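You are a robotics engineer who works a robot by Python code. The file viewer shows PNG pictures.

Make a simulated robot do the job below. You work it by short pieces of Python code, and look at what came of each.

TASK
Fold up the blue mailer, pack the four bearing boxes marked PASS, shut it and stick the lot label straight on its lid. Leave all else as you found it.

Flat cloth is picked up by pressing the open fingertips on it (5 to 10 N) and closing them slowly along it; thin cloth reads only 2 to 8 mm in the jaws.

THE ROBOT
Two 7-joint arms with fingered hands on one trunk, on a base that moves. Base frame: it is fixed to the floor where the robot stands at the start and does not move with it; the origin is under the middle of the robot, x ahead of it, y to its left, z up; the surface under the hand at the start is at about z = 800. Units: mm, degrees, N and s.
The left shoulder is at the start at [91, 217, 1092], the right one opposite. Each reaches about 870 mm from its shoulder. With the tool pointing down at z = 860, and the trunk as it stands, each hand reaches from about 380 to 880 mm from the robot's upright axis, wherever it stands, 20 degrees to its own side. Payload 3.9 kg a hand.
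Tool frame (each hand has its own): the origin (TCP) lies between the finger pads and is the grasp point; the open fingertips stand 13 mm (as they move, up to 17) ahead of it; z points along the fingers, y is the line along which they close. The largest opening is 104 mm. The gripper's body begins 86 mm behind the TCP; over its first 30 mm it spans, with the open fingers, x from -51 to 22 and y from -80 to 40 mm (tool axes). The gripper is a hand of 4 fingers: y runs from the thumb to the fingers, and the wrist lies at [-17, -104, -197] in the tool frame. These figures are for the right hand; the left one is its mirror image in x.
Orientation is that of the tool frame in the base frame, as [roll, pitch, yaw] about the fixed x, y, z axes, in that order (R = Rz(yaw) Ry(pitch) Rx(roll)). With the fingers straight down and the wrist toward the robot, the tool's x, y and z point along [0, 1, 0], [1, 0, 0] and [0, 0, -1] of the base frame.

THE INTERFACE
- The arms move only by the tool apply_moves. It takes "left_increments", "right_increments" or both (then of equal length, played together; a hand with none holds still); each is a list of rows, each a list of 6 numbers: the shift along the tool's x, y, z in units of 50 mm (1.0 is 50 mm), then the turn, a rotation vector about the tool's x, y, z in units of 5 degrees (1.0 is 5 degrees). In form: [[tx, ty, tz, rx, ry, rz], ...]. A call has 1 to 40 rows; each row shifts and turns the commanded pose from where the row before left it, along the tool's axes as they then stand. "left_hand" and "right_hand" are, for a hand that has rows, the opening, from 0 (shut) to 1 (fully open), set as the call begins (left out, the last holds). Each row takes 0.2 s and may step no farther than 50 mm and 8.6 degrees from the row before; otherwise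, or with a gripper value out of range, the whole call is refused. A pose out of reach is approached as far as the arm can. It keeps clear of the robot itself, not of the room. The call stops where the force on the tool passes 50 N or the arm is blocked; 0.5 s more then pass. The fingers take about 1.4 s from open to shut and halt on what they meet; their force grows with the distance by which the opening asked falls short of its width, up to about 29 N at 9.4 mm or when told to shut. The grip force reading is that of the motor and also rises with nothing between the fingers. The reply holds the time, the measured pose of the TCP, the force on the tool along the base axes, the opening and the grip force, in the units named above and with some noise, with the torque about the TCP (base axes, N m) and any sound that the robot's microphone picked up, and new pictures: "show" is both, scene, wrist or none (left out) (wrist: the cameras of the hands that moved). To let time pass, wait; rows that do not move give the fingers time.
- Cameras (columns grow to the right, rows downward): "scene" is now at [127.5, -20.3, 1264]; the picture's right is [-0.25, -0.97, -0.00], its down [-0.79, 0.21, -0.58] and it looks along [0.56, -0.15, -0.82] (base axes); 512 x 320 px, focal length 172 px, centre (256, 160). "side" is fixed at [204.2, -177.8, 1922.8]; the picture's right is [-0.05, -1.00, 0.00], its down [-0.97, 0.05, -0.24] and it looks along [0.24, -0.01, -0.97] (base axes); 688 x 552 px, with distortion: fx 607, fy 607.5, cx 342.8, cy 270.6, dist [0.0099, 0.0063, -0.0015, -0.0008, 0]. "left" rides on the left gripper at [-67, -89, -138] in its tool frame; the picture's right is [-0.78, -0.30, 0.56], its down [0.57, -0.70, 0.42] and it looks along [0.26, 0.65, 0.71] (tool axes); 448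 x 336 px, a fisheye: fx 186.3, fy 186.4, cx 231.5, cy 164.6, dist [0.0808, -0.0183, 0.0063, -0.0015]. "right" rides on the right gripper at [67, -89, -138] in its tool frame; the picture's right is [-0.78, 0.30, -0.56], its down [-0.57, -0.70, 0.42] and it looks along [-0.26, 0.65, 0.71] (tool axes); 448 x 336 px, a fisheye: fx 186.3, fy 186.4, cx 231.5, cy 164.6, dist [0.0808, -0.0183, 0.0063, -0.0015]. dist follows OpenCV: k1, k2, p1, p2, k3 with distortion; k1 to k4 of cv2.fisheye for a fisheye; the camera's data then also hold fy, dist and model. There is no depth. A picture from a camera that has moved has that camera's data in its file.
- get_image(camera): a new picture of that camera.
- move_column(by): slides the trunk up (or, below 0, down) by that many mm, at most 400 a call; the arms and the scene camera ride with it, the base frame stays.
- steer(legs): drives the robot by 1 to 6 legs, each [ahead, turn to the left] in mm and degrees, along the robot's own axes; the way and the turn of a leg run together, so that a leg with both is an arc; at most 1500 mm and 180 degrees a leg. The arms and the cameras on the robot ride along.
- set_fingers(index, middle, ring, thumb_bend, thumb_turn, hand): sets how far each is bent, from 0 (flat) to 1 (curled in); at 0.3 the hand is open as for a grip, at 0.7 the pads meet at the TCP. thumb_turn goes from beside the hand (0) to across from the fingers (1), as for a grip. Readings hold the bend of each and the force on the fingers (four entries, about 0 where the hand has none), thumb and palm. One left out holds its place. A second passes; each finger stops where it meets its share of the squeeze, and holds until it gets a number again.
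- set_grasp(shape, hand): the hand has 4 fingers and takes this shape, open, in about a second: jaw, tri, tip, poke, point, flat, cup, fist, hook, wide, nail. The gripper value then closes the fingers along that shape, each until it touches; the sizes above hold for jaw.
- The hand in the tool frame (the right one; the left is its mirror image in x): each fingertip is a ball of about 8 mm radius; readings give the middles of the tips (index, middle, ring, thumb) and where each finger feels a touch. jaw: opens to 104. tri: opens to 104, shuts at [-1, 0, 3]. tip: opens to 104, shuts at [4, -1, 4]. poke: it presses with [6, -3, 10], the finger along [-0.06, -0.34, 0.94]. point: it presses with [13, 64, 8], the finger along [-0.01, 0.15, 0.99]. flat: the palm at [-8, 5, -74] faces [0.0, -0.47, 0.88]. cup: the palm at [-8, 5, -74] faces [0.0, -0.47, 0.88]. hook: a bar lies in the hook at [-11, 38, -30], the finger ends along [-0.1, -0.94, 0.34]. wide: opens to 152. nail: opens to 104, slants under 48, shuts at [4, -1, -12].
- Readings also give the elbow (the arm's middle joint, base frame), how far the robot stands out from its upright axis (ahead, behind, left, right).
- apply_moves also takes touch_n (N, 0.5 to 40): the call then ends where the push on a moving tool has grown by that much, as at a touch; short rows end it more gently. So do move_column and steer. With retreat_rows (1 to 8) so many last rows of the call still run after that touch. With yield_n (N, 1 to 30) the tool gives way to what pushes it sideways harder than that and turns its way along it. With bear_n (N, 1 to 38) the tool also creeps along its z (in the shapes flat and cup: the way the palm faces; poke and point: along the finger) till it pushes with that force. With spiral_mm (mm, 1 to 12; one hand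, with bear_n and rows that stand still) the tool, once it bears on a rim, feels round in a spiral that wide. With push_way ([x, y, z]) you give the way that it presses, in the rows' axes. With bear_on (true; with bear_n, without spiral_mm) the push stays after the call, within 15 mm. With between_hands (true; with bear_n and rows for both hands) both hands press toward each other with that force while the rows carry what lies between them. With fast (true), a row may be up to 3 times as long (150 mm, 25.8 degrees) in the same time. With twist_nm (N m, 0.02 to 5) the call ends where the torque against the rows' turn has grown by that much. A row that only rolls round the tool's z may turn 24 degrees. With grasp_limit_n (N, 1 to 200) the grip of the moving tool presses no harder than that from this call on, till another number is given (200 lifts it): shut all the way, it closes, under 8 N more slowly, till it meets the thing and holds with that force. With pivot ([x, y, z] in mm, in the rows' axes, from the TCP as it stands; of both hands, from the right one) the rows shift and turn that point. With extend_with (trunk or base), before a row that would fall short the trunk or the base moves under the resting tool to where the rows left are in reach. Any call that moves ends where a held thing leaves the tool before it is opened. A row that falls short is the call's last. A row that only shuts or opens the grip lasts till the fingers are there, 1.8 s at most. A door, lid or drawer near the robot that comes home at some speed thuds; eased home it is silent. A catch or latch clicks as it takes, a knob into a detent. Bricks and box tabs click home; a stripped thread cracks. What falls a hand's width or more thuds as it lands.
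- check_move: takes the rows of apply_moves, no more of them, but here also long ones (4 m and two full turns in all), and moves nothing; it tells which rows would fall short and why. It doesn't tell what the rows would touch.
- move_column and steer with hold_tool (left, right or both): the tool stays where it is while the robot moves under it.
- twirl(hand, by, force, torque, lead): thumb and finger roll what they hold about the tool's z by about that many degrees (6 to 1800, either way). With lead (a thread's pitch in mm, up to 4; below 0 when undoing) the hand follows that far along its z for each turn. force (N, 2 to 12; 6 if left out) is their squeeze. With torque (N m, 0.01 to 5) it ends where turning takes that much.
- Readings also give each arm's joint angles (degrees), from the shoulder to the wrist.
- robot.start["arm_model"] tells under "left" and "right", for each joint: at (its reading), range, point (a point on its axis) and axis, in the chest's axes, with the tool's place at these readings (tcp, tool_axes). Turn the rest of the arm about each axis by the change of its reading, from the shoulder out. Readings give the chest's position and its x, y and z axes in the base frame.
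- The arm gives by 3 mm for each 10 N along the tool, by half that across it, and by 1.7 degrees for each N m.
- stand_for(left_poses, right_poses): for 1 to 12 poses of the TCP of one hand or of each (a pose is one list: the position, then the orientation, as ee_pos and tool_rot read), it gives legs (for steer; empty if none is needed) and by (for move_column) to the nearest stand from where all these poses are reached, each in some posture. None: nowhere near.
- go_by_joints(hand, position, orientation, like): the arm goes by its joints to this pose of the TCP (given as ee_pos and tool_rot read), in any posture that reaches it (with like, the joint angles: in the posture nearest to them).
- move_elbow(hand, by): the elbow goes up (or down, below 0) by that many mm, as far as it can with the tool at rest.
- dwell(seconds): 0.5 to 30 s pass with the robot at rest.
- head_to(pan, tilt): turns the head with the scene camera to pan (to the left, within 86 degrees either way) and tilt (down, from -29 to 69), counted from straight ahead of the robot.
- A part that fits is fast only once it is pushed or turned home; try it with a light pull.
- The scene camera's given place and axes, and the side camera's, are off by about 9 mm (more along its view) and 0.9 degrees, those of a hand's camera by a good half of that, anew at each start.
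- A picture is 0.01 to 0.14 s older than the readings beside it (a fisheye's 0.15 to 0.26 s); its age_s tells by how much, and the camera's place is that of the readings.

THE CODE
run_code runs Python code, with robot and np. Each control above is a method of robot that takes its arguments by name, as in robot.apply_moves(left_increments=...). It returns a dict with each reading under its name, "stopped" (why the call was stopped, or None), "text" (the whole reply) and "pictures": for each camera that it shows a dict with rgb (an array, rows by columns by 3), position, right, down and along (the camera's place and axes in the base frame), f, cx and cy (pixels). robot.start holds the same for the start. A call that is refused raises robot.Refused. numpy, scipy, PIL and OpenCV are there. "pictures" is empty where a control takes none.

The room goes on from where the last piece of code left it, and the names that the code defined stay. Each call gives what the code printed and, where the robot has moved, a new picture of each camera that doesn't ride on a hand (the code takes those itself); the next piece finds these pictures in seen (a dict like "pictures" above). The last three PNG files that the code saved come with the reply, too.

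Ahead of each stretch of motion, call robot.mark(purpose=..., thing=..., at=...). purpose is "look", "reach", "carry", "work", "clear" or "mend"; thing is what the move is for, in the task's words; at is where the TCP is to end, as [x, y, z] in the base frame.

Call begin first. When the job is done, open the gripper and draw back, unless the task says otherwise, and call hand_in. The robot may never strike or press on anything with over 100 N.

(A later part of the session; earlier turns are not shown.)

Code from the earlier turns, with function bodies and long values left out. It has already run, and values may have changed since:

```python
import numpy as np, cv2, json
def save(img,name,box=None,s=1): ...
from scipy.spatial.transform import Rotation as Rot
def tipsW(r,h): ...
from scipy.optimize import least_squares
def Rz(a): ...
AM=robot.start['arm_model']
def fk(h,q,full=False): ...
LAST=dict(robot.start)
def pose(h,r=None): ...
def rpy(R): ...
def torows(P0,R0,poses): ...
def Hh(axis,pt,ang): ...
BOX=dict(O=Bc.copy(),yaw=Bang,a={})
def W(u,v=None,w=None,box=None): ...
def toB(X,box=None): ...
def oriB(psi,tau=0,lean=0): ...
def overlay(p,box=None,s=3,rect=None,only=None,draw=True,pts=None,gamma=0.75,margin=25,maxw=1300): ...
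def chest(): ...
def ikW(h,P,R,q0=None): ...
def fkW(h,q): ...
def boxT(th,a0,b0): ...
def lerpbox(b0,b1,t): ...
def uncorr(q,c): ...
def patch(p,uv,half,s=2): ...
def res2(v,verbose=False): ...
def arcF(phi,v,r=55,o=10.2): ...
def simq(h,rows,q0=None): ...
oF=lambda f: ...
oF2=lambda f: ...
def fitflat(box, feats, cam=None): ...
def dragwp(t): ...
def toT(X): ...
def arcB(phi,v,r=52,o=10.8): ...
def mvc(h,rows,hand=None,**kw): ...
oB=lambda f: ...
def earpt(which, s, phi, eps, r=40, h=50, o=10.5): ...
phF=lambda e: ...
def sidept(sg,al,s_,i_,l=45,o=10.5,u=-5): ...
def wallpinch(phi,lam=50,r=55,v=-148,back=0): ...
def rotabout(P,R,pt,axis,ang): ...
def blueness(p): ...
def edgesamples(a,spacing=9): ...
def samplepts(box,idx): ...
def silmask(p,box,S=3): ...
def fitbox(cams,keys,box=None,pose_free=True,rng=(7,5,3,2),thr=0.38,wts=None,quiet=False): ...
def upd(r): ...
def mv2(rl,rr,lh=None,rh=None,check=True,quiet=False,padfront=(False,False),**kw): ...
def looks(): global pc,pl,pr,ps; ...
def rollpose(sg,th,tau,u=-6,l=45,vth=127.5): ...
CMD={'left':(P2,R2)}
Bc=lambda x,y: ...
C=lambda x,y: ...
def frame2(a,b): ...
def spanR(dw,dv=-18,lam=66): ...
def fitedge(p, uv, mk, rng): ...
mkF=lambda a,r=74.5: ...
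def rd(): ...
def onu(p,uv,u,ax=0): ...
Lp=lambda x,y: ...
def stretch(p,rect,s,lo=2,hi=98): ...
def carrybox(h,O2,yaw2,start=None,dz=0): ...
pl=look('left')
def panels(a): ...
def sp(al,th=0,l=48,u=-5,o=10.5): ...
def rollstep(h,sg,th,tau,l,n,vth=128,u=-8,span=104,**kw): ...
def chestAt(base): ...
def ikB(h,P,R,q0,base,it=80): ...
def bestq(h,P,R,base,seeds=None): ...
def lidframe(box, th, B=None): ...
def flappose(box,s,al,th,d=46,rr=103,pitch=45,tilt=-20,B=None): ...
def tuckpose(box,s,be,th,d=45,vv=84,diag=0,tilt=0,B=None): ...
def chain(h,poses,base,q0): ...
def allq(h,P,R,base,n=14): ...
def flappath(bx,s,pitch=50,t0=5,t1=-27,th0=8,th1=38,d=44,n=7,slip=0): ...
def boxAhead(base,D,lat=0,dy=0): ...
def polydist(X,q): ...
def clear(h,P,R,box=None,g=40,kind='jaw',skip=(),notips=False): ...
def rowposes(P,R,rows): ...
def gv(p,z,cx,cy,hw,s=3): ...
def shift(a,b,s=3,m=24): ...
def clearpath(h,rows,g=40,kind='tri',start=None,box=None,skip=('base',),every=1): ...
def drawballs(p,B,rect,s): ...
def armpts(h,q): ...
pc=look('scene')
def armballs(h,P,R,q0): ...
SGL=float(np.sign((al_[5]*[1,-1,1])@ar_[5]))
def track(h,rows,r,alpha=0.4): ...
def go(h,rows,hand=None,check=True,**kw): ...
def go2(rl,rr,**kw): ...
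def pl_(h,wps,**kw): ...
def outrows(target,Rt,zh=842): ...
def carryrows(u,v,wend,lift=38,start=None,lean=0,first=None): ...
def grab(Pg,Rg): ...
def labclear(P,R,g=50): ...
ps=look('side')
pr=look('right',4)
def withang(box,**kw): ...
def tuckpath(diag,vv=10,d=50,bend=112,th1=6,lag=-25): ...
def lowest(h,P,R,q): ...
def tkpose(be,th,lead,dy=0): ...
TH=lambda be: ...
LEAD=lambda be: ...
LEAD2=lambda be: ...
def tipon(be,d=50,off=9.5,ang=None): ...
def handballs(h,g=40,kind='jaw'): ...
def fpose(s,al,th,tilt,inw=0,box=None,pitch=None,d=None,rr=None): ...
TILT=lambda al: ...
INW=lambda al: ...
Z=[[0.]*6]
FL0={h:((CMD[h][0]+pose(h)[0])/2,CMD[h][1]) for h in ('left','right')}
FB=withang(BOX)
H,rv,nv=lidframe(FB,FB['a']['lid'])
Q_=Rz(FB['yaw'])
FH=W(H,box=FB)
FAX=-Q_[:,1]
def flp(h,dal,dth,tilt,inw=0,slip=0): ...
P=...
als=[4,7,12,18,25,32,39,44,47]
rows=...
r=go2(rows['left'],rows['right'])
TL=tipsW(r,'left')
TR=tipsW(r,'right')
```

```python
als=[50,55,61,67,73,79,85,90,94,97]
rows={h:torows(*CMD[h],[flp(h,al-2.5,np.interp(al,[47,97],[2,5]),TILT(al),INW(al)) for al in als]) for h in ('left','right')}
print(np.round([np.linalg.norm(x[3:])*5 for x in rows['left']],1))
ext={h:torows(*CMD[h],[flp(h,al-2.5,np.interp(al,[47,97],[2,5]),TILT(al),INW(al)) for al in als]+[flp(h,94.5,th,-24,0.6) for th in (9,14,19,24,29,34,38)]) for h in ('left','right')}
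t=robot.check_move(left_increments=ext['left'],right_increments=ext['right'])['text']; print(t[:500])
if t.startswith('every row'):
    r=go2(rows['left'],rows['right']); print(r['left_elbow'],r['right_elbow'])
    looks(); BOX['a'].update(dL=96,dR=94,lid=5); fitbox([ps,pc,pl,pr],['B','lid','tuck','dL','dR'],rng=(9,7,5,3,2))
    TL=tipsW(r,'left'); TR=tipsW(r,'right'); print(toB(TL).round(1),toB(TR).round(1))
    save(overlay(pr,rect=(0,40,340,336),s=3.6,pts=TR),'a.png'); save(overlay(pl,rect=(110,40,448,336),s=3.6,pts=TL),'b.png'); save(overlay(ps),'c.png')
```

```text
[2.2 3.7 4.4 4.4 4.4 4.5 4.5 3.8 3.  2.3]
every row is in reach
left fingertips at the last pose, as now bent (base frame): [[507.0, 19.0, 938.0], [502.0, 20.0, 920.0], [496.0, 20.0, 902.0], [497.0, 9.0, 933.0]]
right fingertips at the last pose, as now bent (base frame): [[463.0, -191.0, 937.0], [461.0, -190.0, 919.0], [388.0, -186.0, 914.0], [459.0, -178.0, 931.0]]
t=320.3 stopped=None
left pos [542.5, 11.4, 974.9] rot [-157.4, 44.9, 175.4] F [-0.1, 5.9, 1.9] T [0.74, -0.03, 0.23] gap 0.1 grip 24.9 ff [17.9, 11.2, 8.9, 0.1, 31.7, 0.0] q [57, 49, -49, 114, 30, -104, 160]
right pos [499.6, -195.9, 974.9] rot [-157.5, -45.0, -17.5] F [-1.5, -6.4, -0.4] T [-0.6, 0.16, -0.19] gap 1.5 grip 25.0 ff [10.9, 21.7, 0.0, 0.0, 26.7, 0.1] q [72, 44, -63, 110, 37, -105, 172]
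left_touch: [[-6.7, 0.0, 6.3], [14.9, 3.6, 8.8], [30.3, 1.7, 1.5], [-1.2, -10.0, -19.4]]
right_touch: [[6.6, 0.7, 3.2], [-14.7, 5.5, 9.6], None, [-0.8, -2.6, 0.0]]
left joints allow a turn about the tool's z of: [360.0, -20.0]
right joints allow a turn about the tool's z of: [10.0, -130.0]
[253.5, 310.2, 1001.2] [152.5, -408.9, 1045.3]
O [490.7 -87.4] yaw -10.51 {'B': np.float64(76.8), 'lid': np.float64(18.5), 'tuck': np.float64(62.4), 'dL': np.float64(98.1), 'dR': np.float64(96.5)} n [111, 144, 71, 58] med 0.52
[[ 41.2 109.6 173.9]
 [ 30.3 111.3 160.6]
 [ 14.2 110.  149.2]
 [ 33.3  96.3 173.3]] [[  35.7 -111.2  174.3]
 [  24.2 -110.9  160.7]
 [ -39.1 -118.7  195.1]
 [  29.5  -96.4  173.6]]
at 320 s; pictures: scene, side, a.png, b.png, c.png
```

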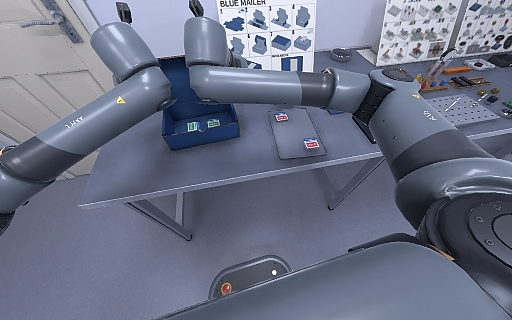

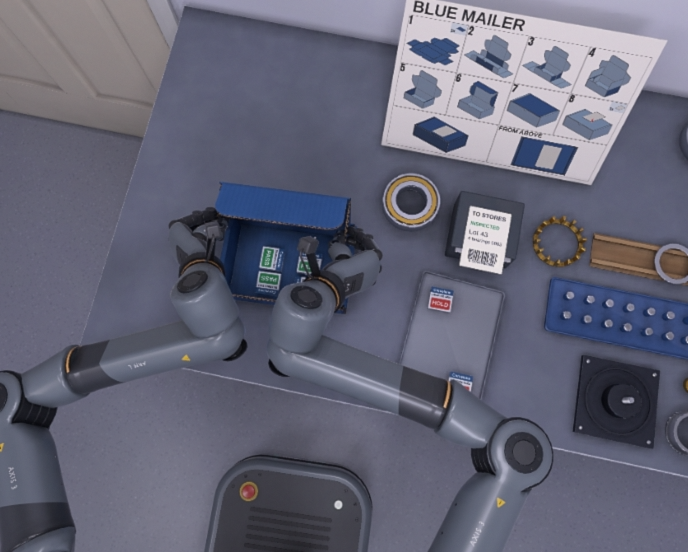

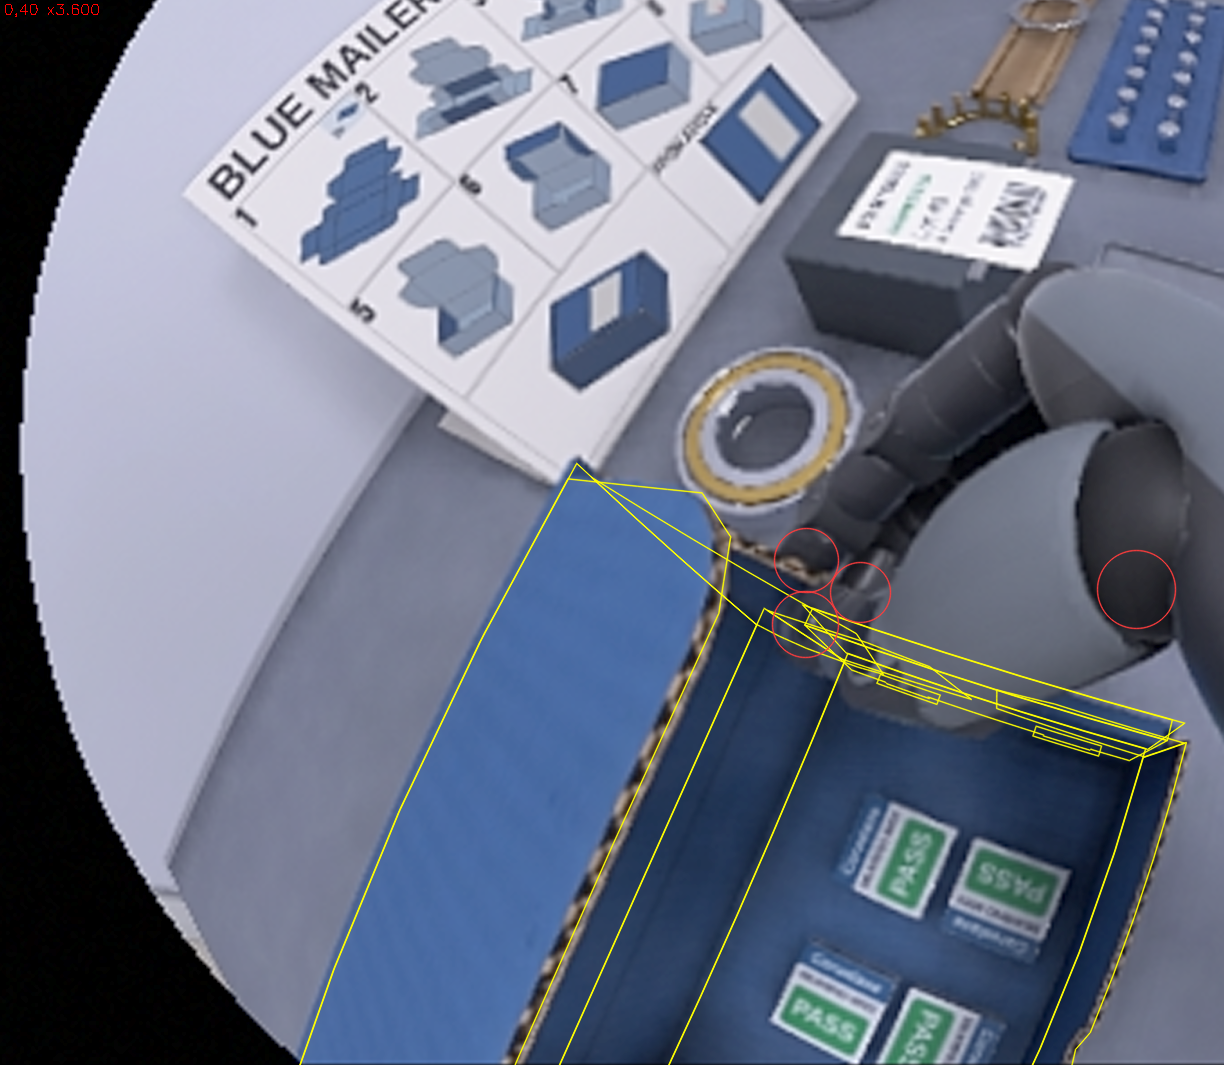

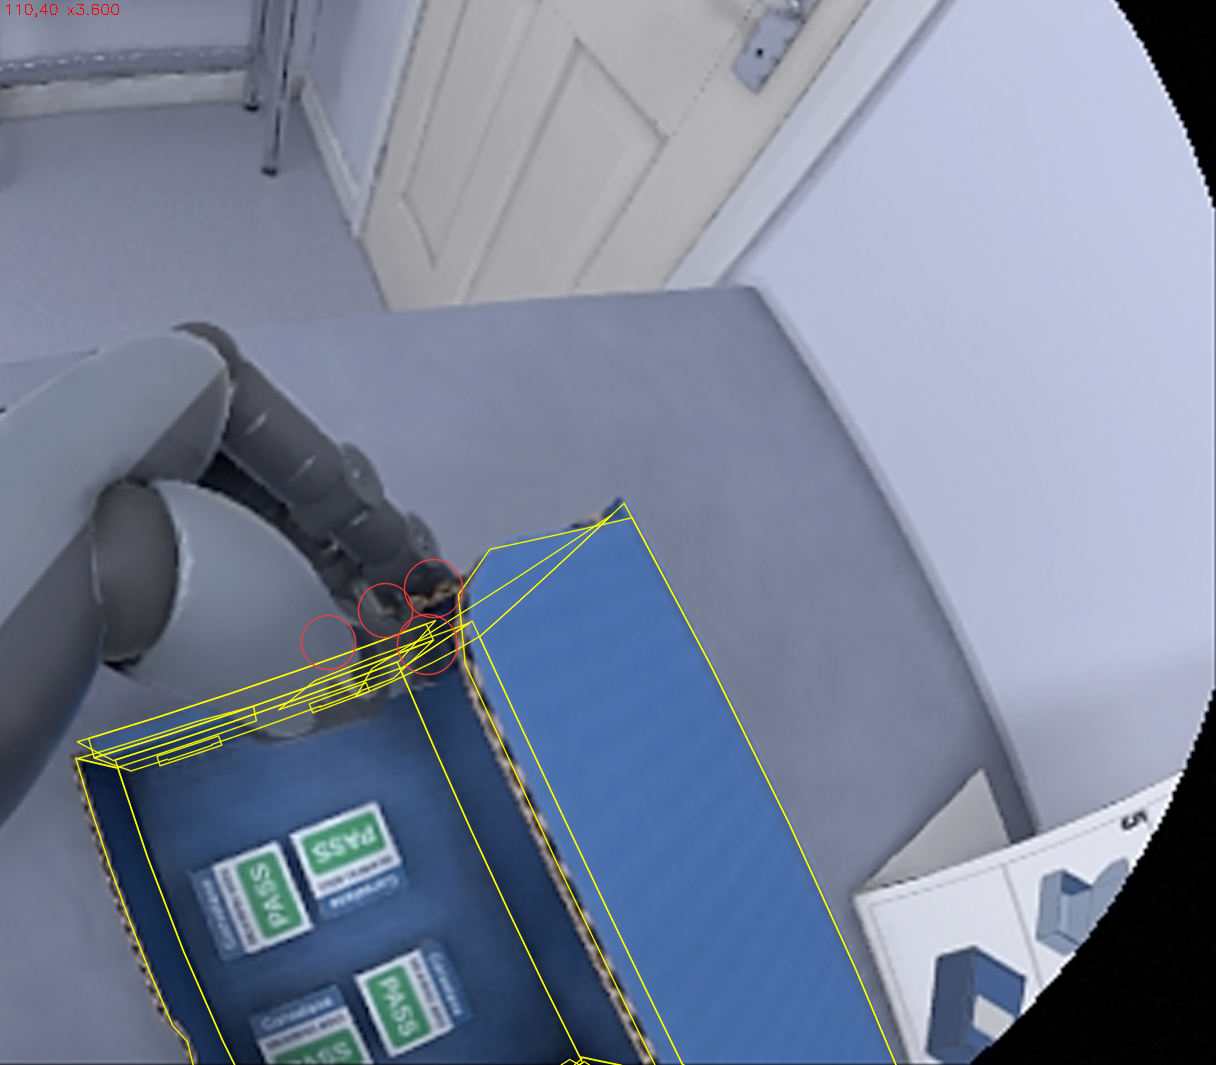

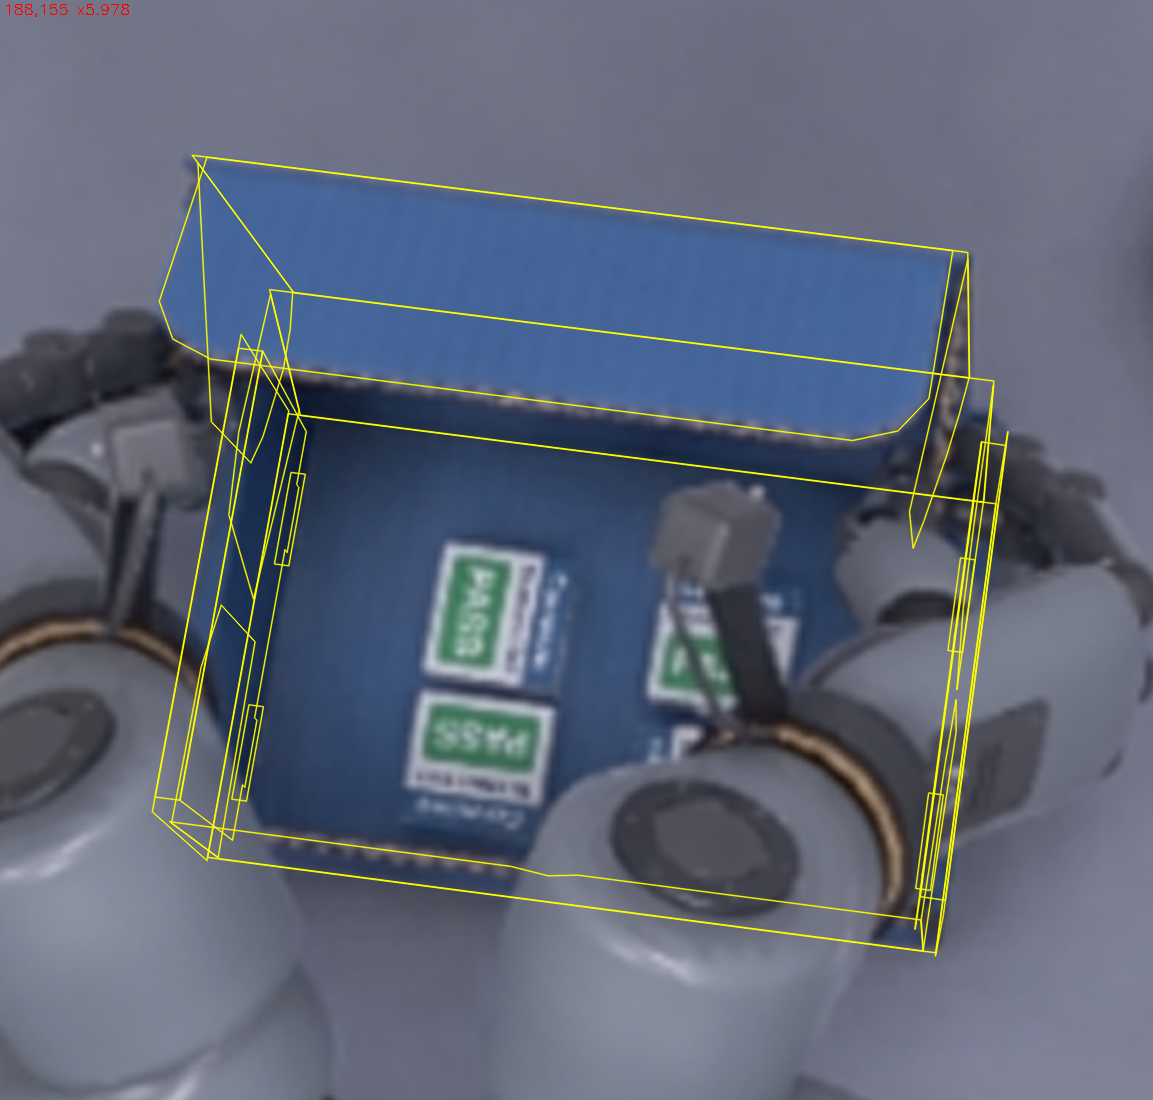

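```python
BOX['a'].update(B=86.3,lid=5.5,tuck=67.5,dL=93,dR=93); fitbox([ps,pc],['lid'],rng=(4,3,2))
H,rv,nv=lidframe(BOX,BOX['a']['lid']); LH=W(H); LAX=-Rz(BOX['yaw'])[:,1]; T0={h:CMD[h] for h in CMD}
def tl(h,dth,inw):
    s=1 if h=='left' else -1; P,R=rotabout(*T0[h],LH,LAX,dth); return P+LAX*s*inw,R
ths=[1.2,3.4,5.8,8.2,10.6,13,15.4,17.8,20,21.5]
rows={h:torows(*CMD[h],[tl(h,t,min(1.3,t*0.3)) for t in ths]) for h in ('left','right')}
robot.mark(purpose='work',thing='lid of the blue mailer',at=[float(x) for x in tl('right',33,1.3)[0]])
r=go2(rows['left'],rows['right'],touch_n=7,grasp_limit_n=18); print(r['left_elbow'],r['right_elbow'])
looks(); BOX['a'].update(lid=BOX['a']['lid']+21); fitbox([ps,pc],['lid','tuck'],rng=(9,7,5,3,2))
TL=tipsW(r,'left'); TR=tipsW(r,'right'); print(toB(TL).round(1),toB(TR).round(1))
save(overlay(pr,rect=(100,100,340,336),s=4.6,draw=False,gamma=0.5),'a.png'); save(overlay(pl,rect=(110,100,350,336),s=4.6,draw=False,gamma=0.5),'b.png'); save(overlay(ps),'c.png')
```

```text
O [490.5 -87.5] yaw -10.50 {'lid': np.float64(4.6)} n [111, 140] med 0.64
t=322.9 stopped=None
left pos [509.4, 15.2, 953.0] rot [-151.0, 66.0, -179.3] F [2.7, 6.4, 2.6] T [0.31, 0.02, 0.38] gap 0.1 grip 17.8 ff [16.6, 7.9, 2.7, 0.0, 20.2, 0.1] q [38, 46, -50, 122, -7, -95, 167]
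right pos [468.3, -188.7, 949.6] rot [-150.9, -66.0, -23.1] F [-2.7, -5.0, -0.1] T [-0.33, 0.17, -0.33] gap 1.7 grip 17.8 ff [8.6, 16.2, 0.1, 0.0, 19.4, 0.0] q [48, 37, -60, 116, -7, -103, 172]
left_touch: [[-6.8, 1.6, 4.9], [14.0, 3.8, 7.6], [29.8, 2.8, 0.9], [-2.0, -10.9, -18.2]]
right_touch: [[7.0, 2.4, 5.2], [-14.6, 4.8, 9.8], None, [1.2, -10.2, -19.3]]
left joints allow a turn about the tool's z of: [230.0, -80.0]
right joints allow a turn about the tool's z of: [60.0, -250.0]
[199.2, 331.7, 921.4] [103.4, -400.1, 930.6]
O [491.  -89.4] yaw -10.51 {'lid': np.float64(24.7), 'tuck': np.float64(59.2)} n [172, 81] med 0.47
[[  7.1 110.9 153.9]
 [  0.7 111.7 138.1]
 [-11.9 110.1 122. ]
 [ -0.5  96.7 152.7]] [[   2.7 -108.6  151. ]
 [  -4.  -107.6  134.6]
 [ -75.4 -115.5  143.6]
 [  -3.4  -92.4  148.1]]
at 323 s; pictures: scene, side, a.png, b.png, c.png
```

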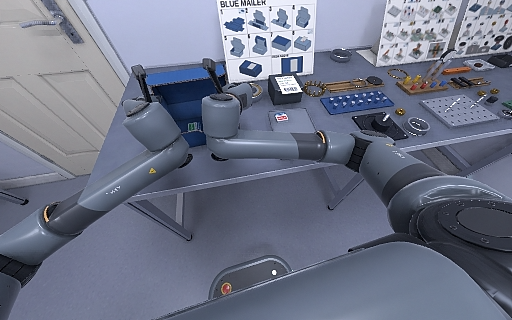

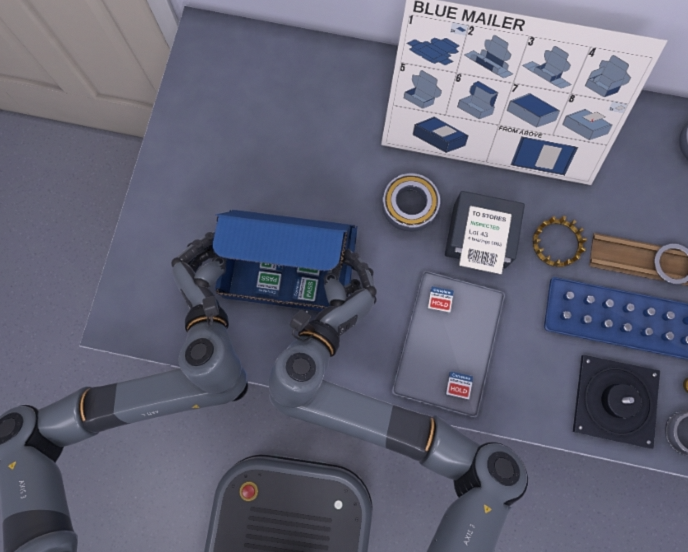

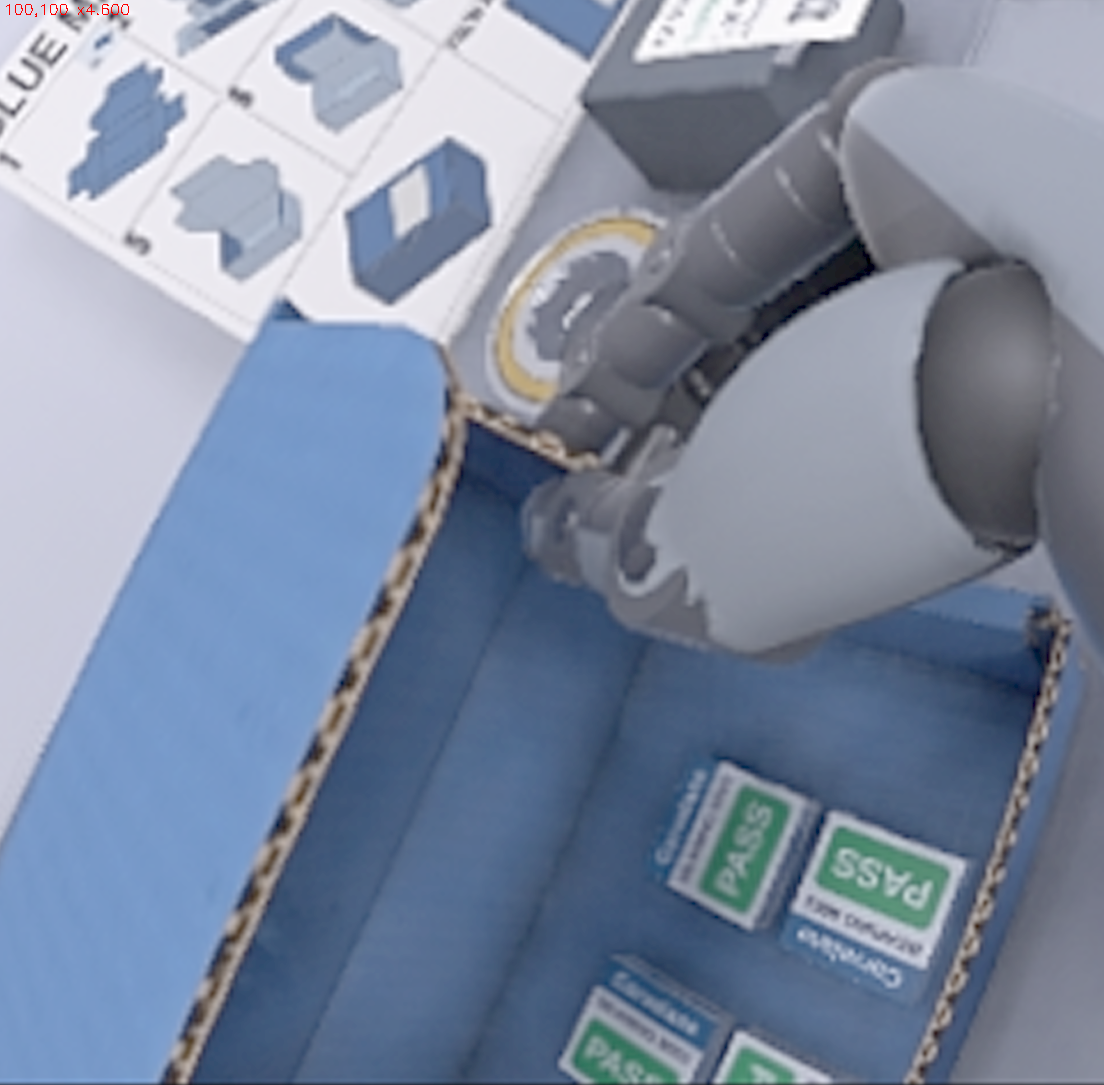

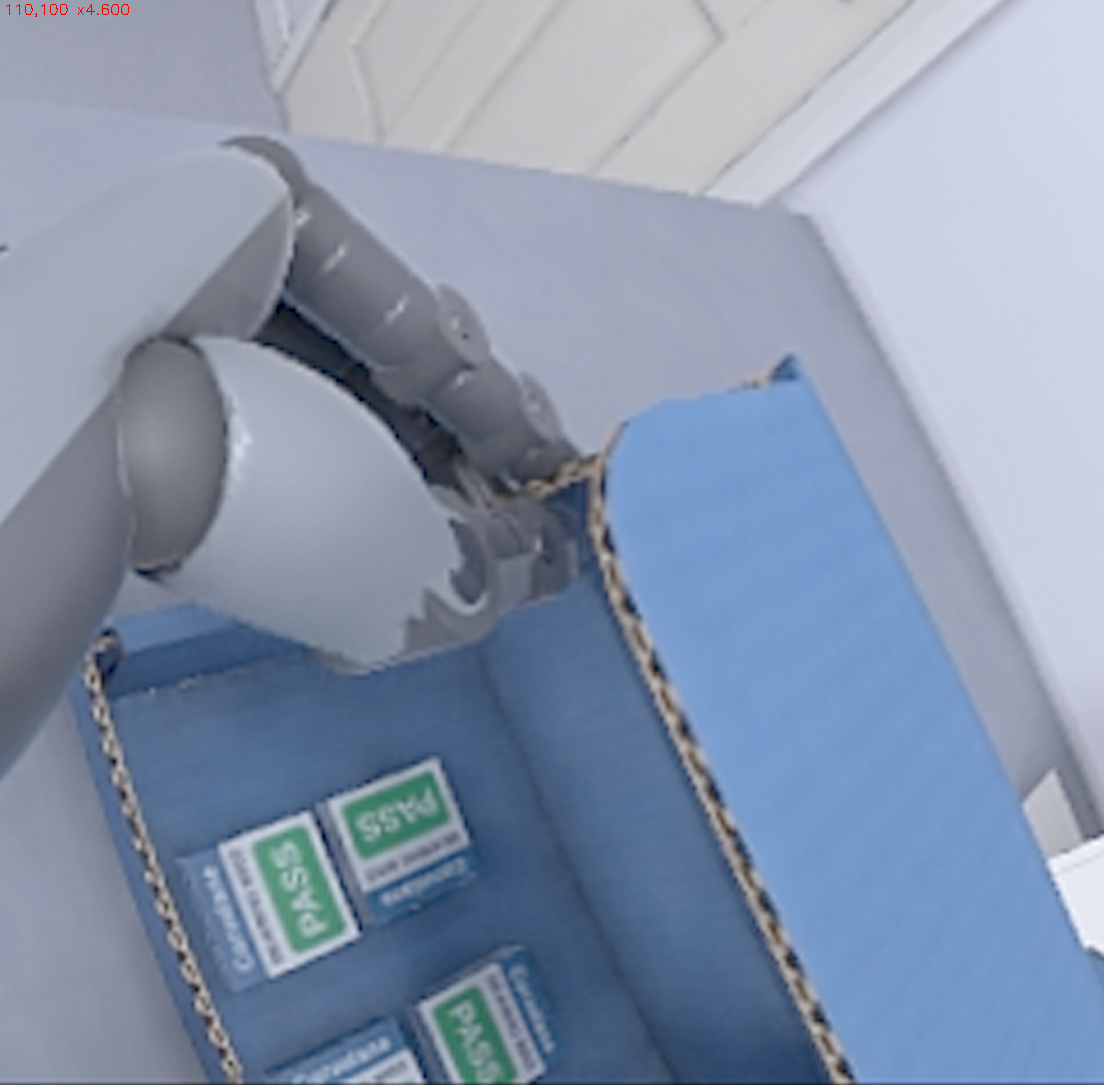

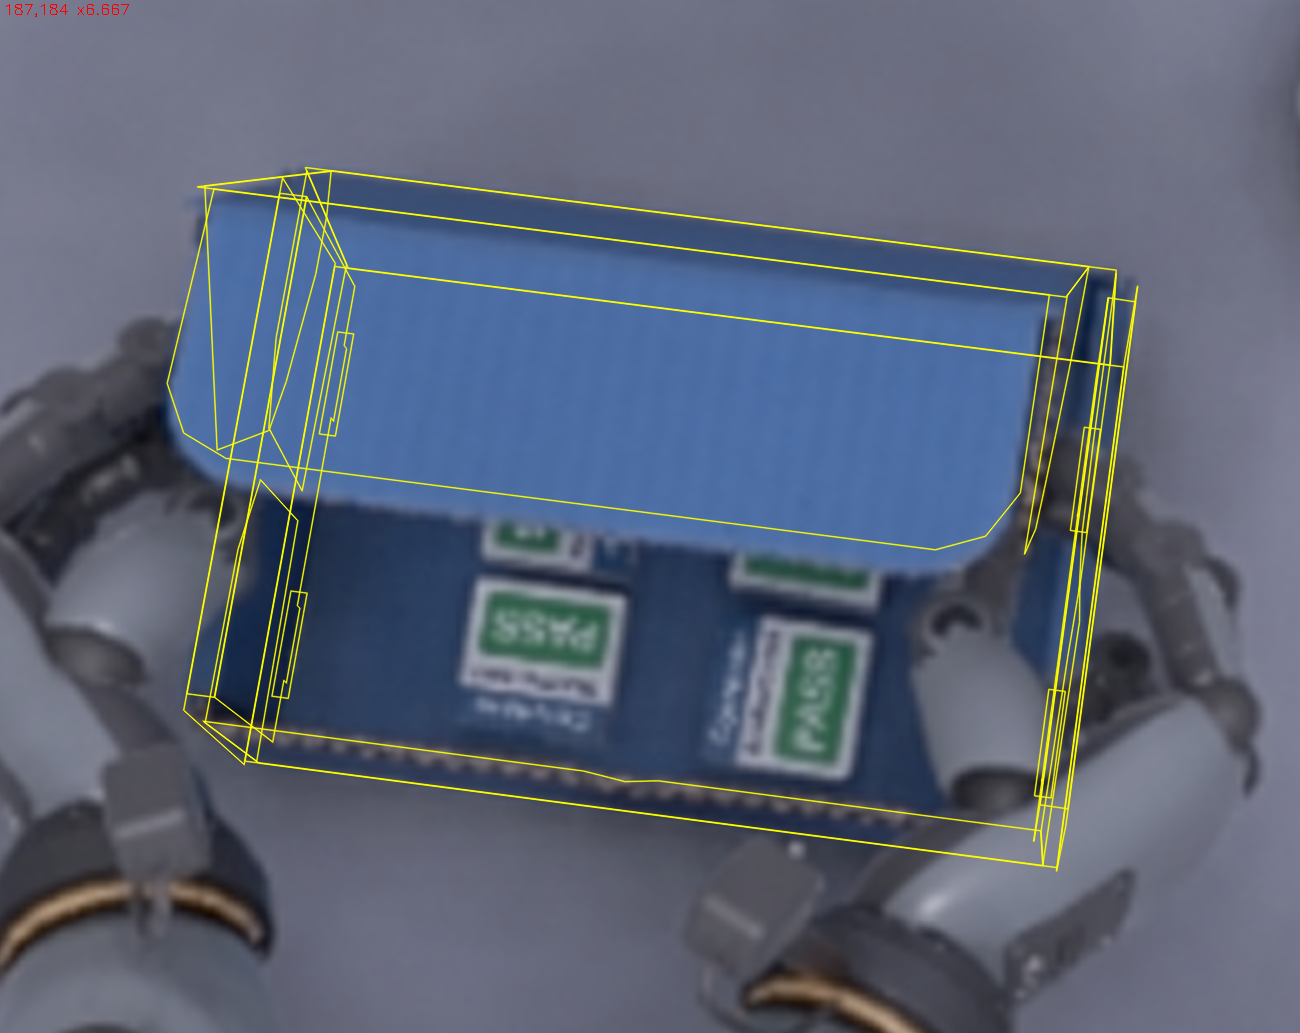

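```python
BOX['O'][:2]=(490.5,-87.5); BOX['a'].update(lid=26.5,tuck=67)
ths=[23,25.4,27.8,30.2,32.6,35,37,38]
rows={h:torows(*CMD[h],[tl(h,t,1.3) for t in ths]) for h in ('left','right')}
print(robot.check_move(left_increments=rows['left'],right_increments=rows['right'])['text'][:400])
for h in ('left','right'):
    print(h,[clear(h,*tl(h,t,1.3),withang(BOX,lid=5+t),2,'jaw' if h=='left' else 'tri',skip=('dL','dR'))[:2] for t in (21.5,30,35,38)])
    q=np.array(LAST[h+'_joint angles'])
    for t in (21.5,30,38):
        # posture nearest to the present one (no drift to mid-range)
        P,R=tl(h,t,1.3); c,A=chest(); rg=np.array(AM[h]['range'])
        def f(qq):
            p,r_=fk(h,qq); return np.r_[(A.T@(P-c)-p),Rot.from_matrix(A.T@R@r_.T).as_rotvec()*200,(qq-q)*0.02]
        q=least_squares(f,np.clip(q,rg[:,0]+.1,rg[:,1]-.1),bounds=(rg[:,0],rg[:,1])).x
        pts,axs=armpts(h,q); print('  ',t,q.round(),'elbow',pts[3].round(),toT(pts[3]).round(),'wrist',pts[5].round(),'cap',(pts[5]-90*axs[5]*(1 if h=='right' else SGL)).round())
save(overlay(ps),'a.png'); save(overlay(pc),'b.png')
```

```text
every row is in reach
left fingertips at the last pose, as now bent (base frame): [[501.0, 18.0, 932.0], [499.0, 20.0, 914.0], [491.0, 20.0, 895.0], [491.0, 6.0, 928.0]]
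right fingertips at the last pose, as now bent (base frame): [[458.0, -190.0, 930.0], [456.0, -189.0, 912.0], [386.0, -185.0, 901.0], [455.0, -175.0, 926.0]]
left [(12.2, 'tuck'), (12.2, 'tuck'), (12.2, 'tuck'), (7.1, 'oL')]
   21.5 [ 38.  46. -50. 122.  -7. -94. 167.] elbow [200. 332. 922.] [-166.  -18.] wrist [ 300.   16. 1027.] cap [267.  -4. 946.]
   30 [ 32.  45. -53. 121. -22. -88. 172.] elbow [176. 339. 900.] [-191.  -17.] wrist [281.  20. 983.] cap [259.   5. 897.]
   38 [ 20.  37. -47. 116. -40. -78. 172.] elbow [129. 324. 852.] [-232.  -43.] wrist [270.  22. 940.] cap [259.   5. 852.]
right [(16.5, 'tuck'), (16.5, 'tuck'), (9.6, 'oR'), (3.4, 'oR')]
   21.5 [  47.   36.  -60.  116.   -8. -101.  172.] elbow [ 102. -397.  926.] [ -75. -747.] wrist [ 273. -111. 1023.] cap [247. -86. 941.]
   30 [ 37.  32. -58. 113. -26. -95. 172.] elbow [  71. -384.  884.] [-108. -743.] wrist [ 255. -108.  979.] cap [241. -85. 893.]
   38 [ 26.  26. -54. 109. -44. -85. 172.] elbow [  29. -357.  839.] [-156. -727.] wrist [ 244. -106.  935.] cap [242. -85. 848.]
at 323 s; pictures: scene, side, a.png, b.png
```

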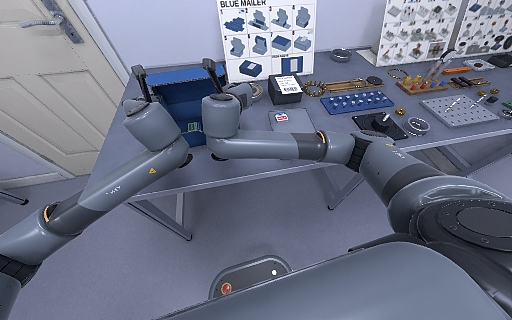

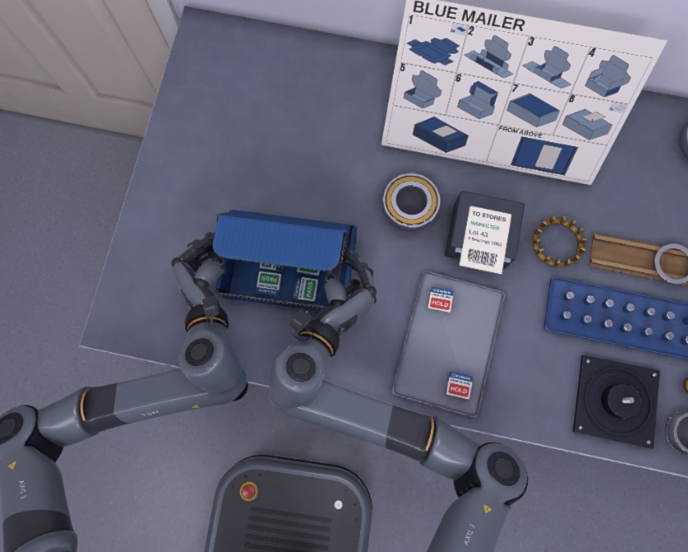

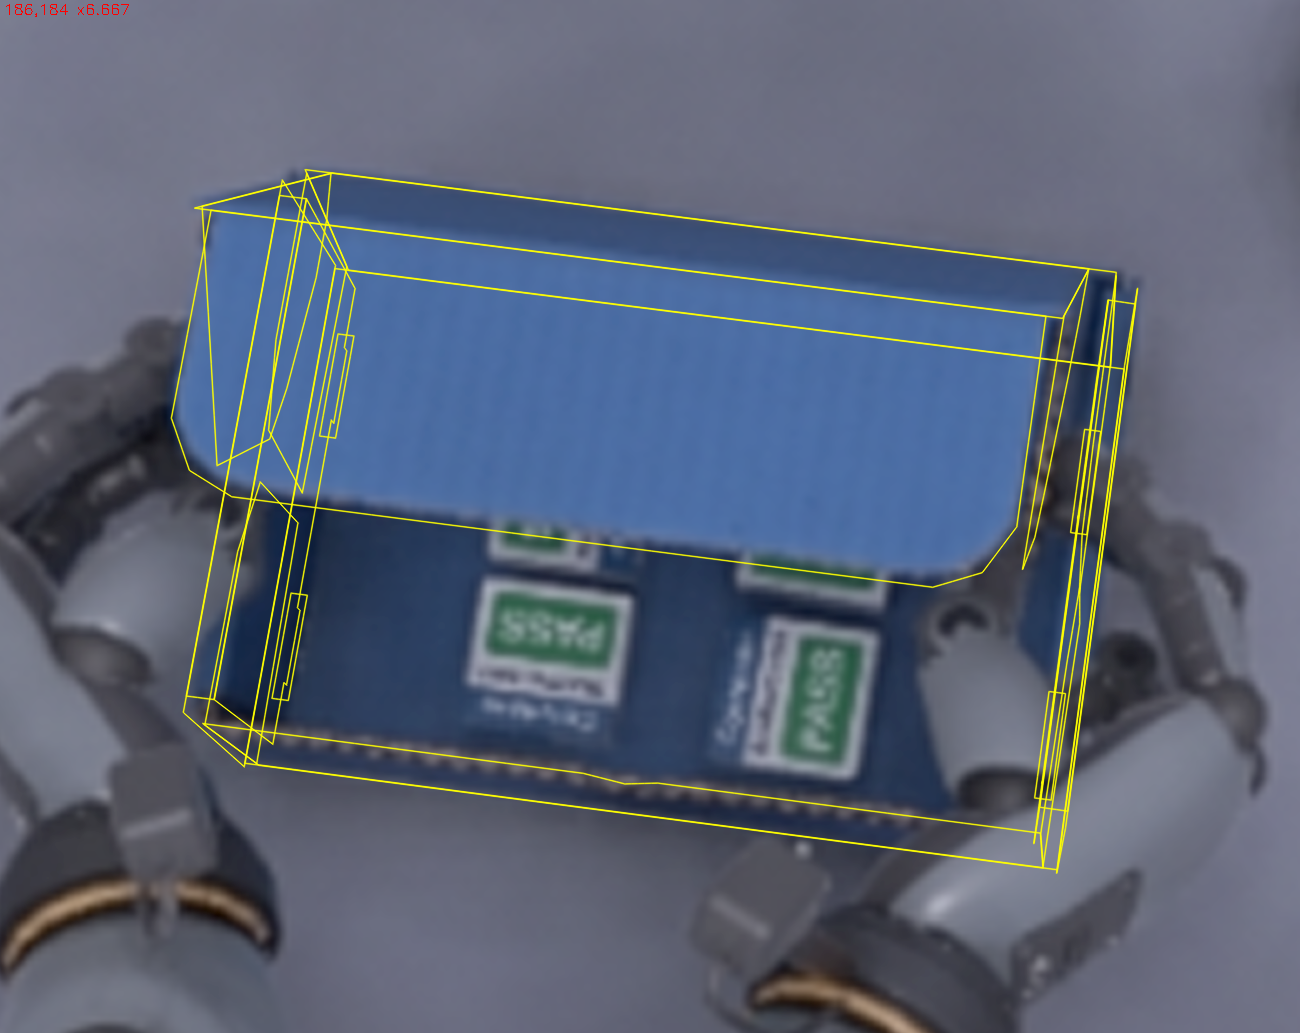

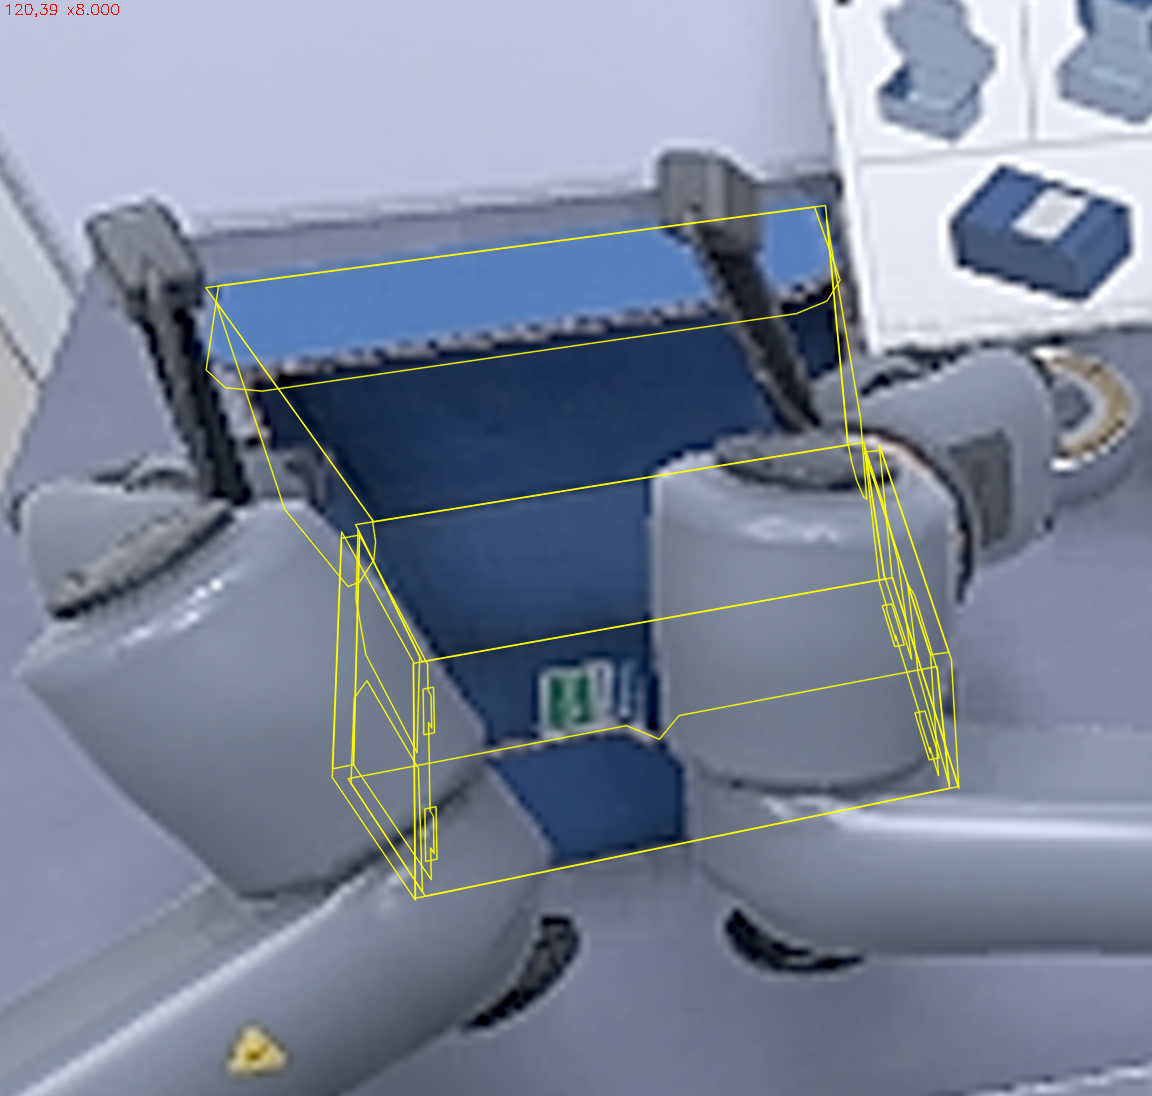

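```python
ths=[23,25.4,27.8,30.2,32.6,35,36.8,37.8]
rows={h:torows(*CMD[h],[tl(h,t,np.interp(t,[33,37.8],[1.3,0])) for t in ths]) for h in ('left','right')}
r=go2(rows['left'],rows['right'],touch_n=7,grasp_limit_n=13); print(r['left_elbow'],r['right_elbow'])
looks(); BOX['a'].update(lid=42,tuck=66); fitbox([ps,pc],['lid'],rng=(5,3,2))
TL=tipsW(r,'left'); TR=tipsW(r,'right'); print(toB(TL).round(1),toB(TR).round(1))
save(overlay(pr,rect=(0,0,448,336),s=2.8,gamma=0.5),'a.png'); save(overlay(pl,rect=(0,0,448,336),s=2.8,gamma=0.5),'b.png'); save(overlay(ps),'c.png')
```

```text
t=325.0 stopped=None
left pos [492.5, 19.3, 927.1] rot [-128.9, 81.5, -158.2] F [0.5, 5.2, 1.7] T [0.13, 0.06, 0.26] gap 0.1 grip 12.8 ff [11.0, 5.6, 2.7, 0.0, 15.1, 0.0] q [20, 38, -48, 117, -39, -80, 172]
right pos [451.9, -187.2, 923.9] rot [-126.7, -81.0, -46.3] F [-1.3, -4.0, -0.6] T [-0.14, 0.1, -0.3] gap 1.3 grip 13.0 ff [6.3, 11.9, 0.0, 0.0, 13.7, 0.0] q [28, 27, -54, 110, -42, -87, 172]
left_touch: [[-7.4, 1.1, 6.3], [11.8, 2.8, 6.8], [32.1, 2.9, 2.8], [-1.4, -11.5, -18.9]]
right_touch: [[6.0, 3.0, 5.5], [-14.2, 6.1, 8.8], None, [1.3, -8.8, -19.2]]
left joints allow a turn about the tool's z of: [260.0, -80.0]
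right joints allow a turn about the tool's z of: [50.0, -310.0]
[129.5, 327.1, 855.8] [35.6, -365.0, 844.5]
O [492.3 -90.2] yaw -10.20 {'lid': np.float64(41.5)} n [171, 118] med 0.39
[[-12.3 111.3 130.6]
 [-13.9 113.3 113.2]
 [-20.9 113.8  94.9]
 [-19.7  96.6 127.1]] [[ -16.9 -109.4  127. ]
 [ -17.  -108.6  109.1]
 [ -89.9 -116.2   98.2]
 [ -22.   -94.   122.1]]
at 325 s; pictures: scene, side, a.png, b.png, c.png
```

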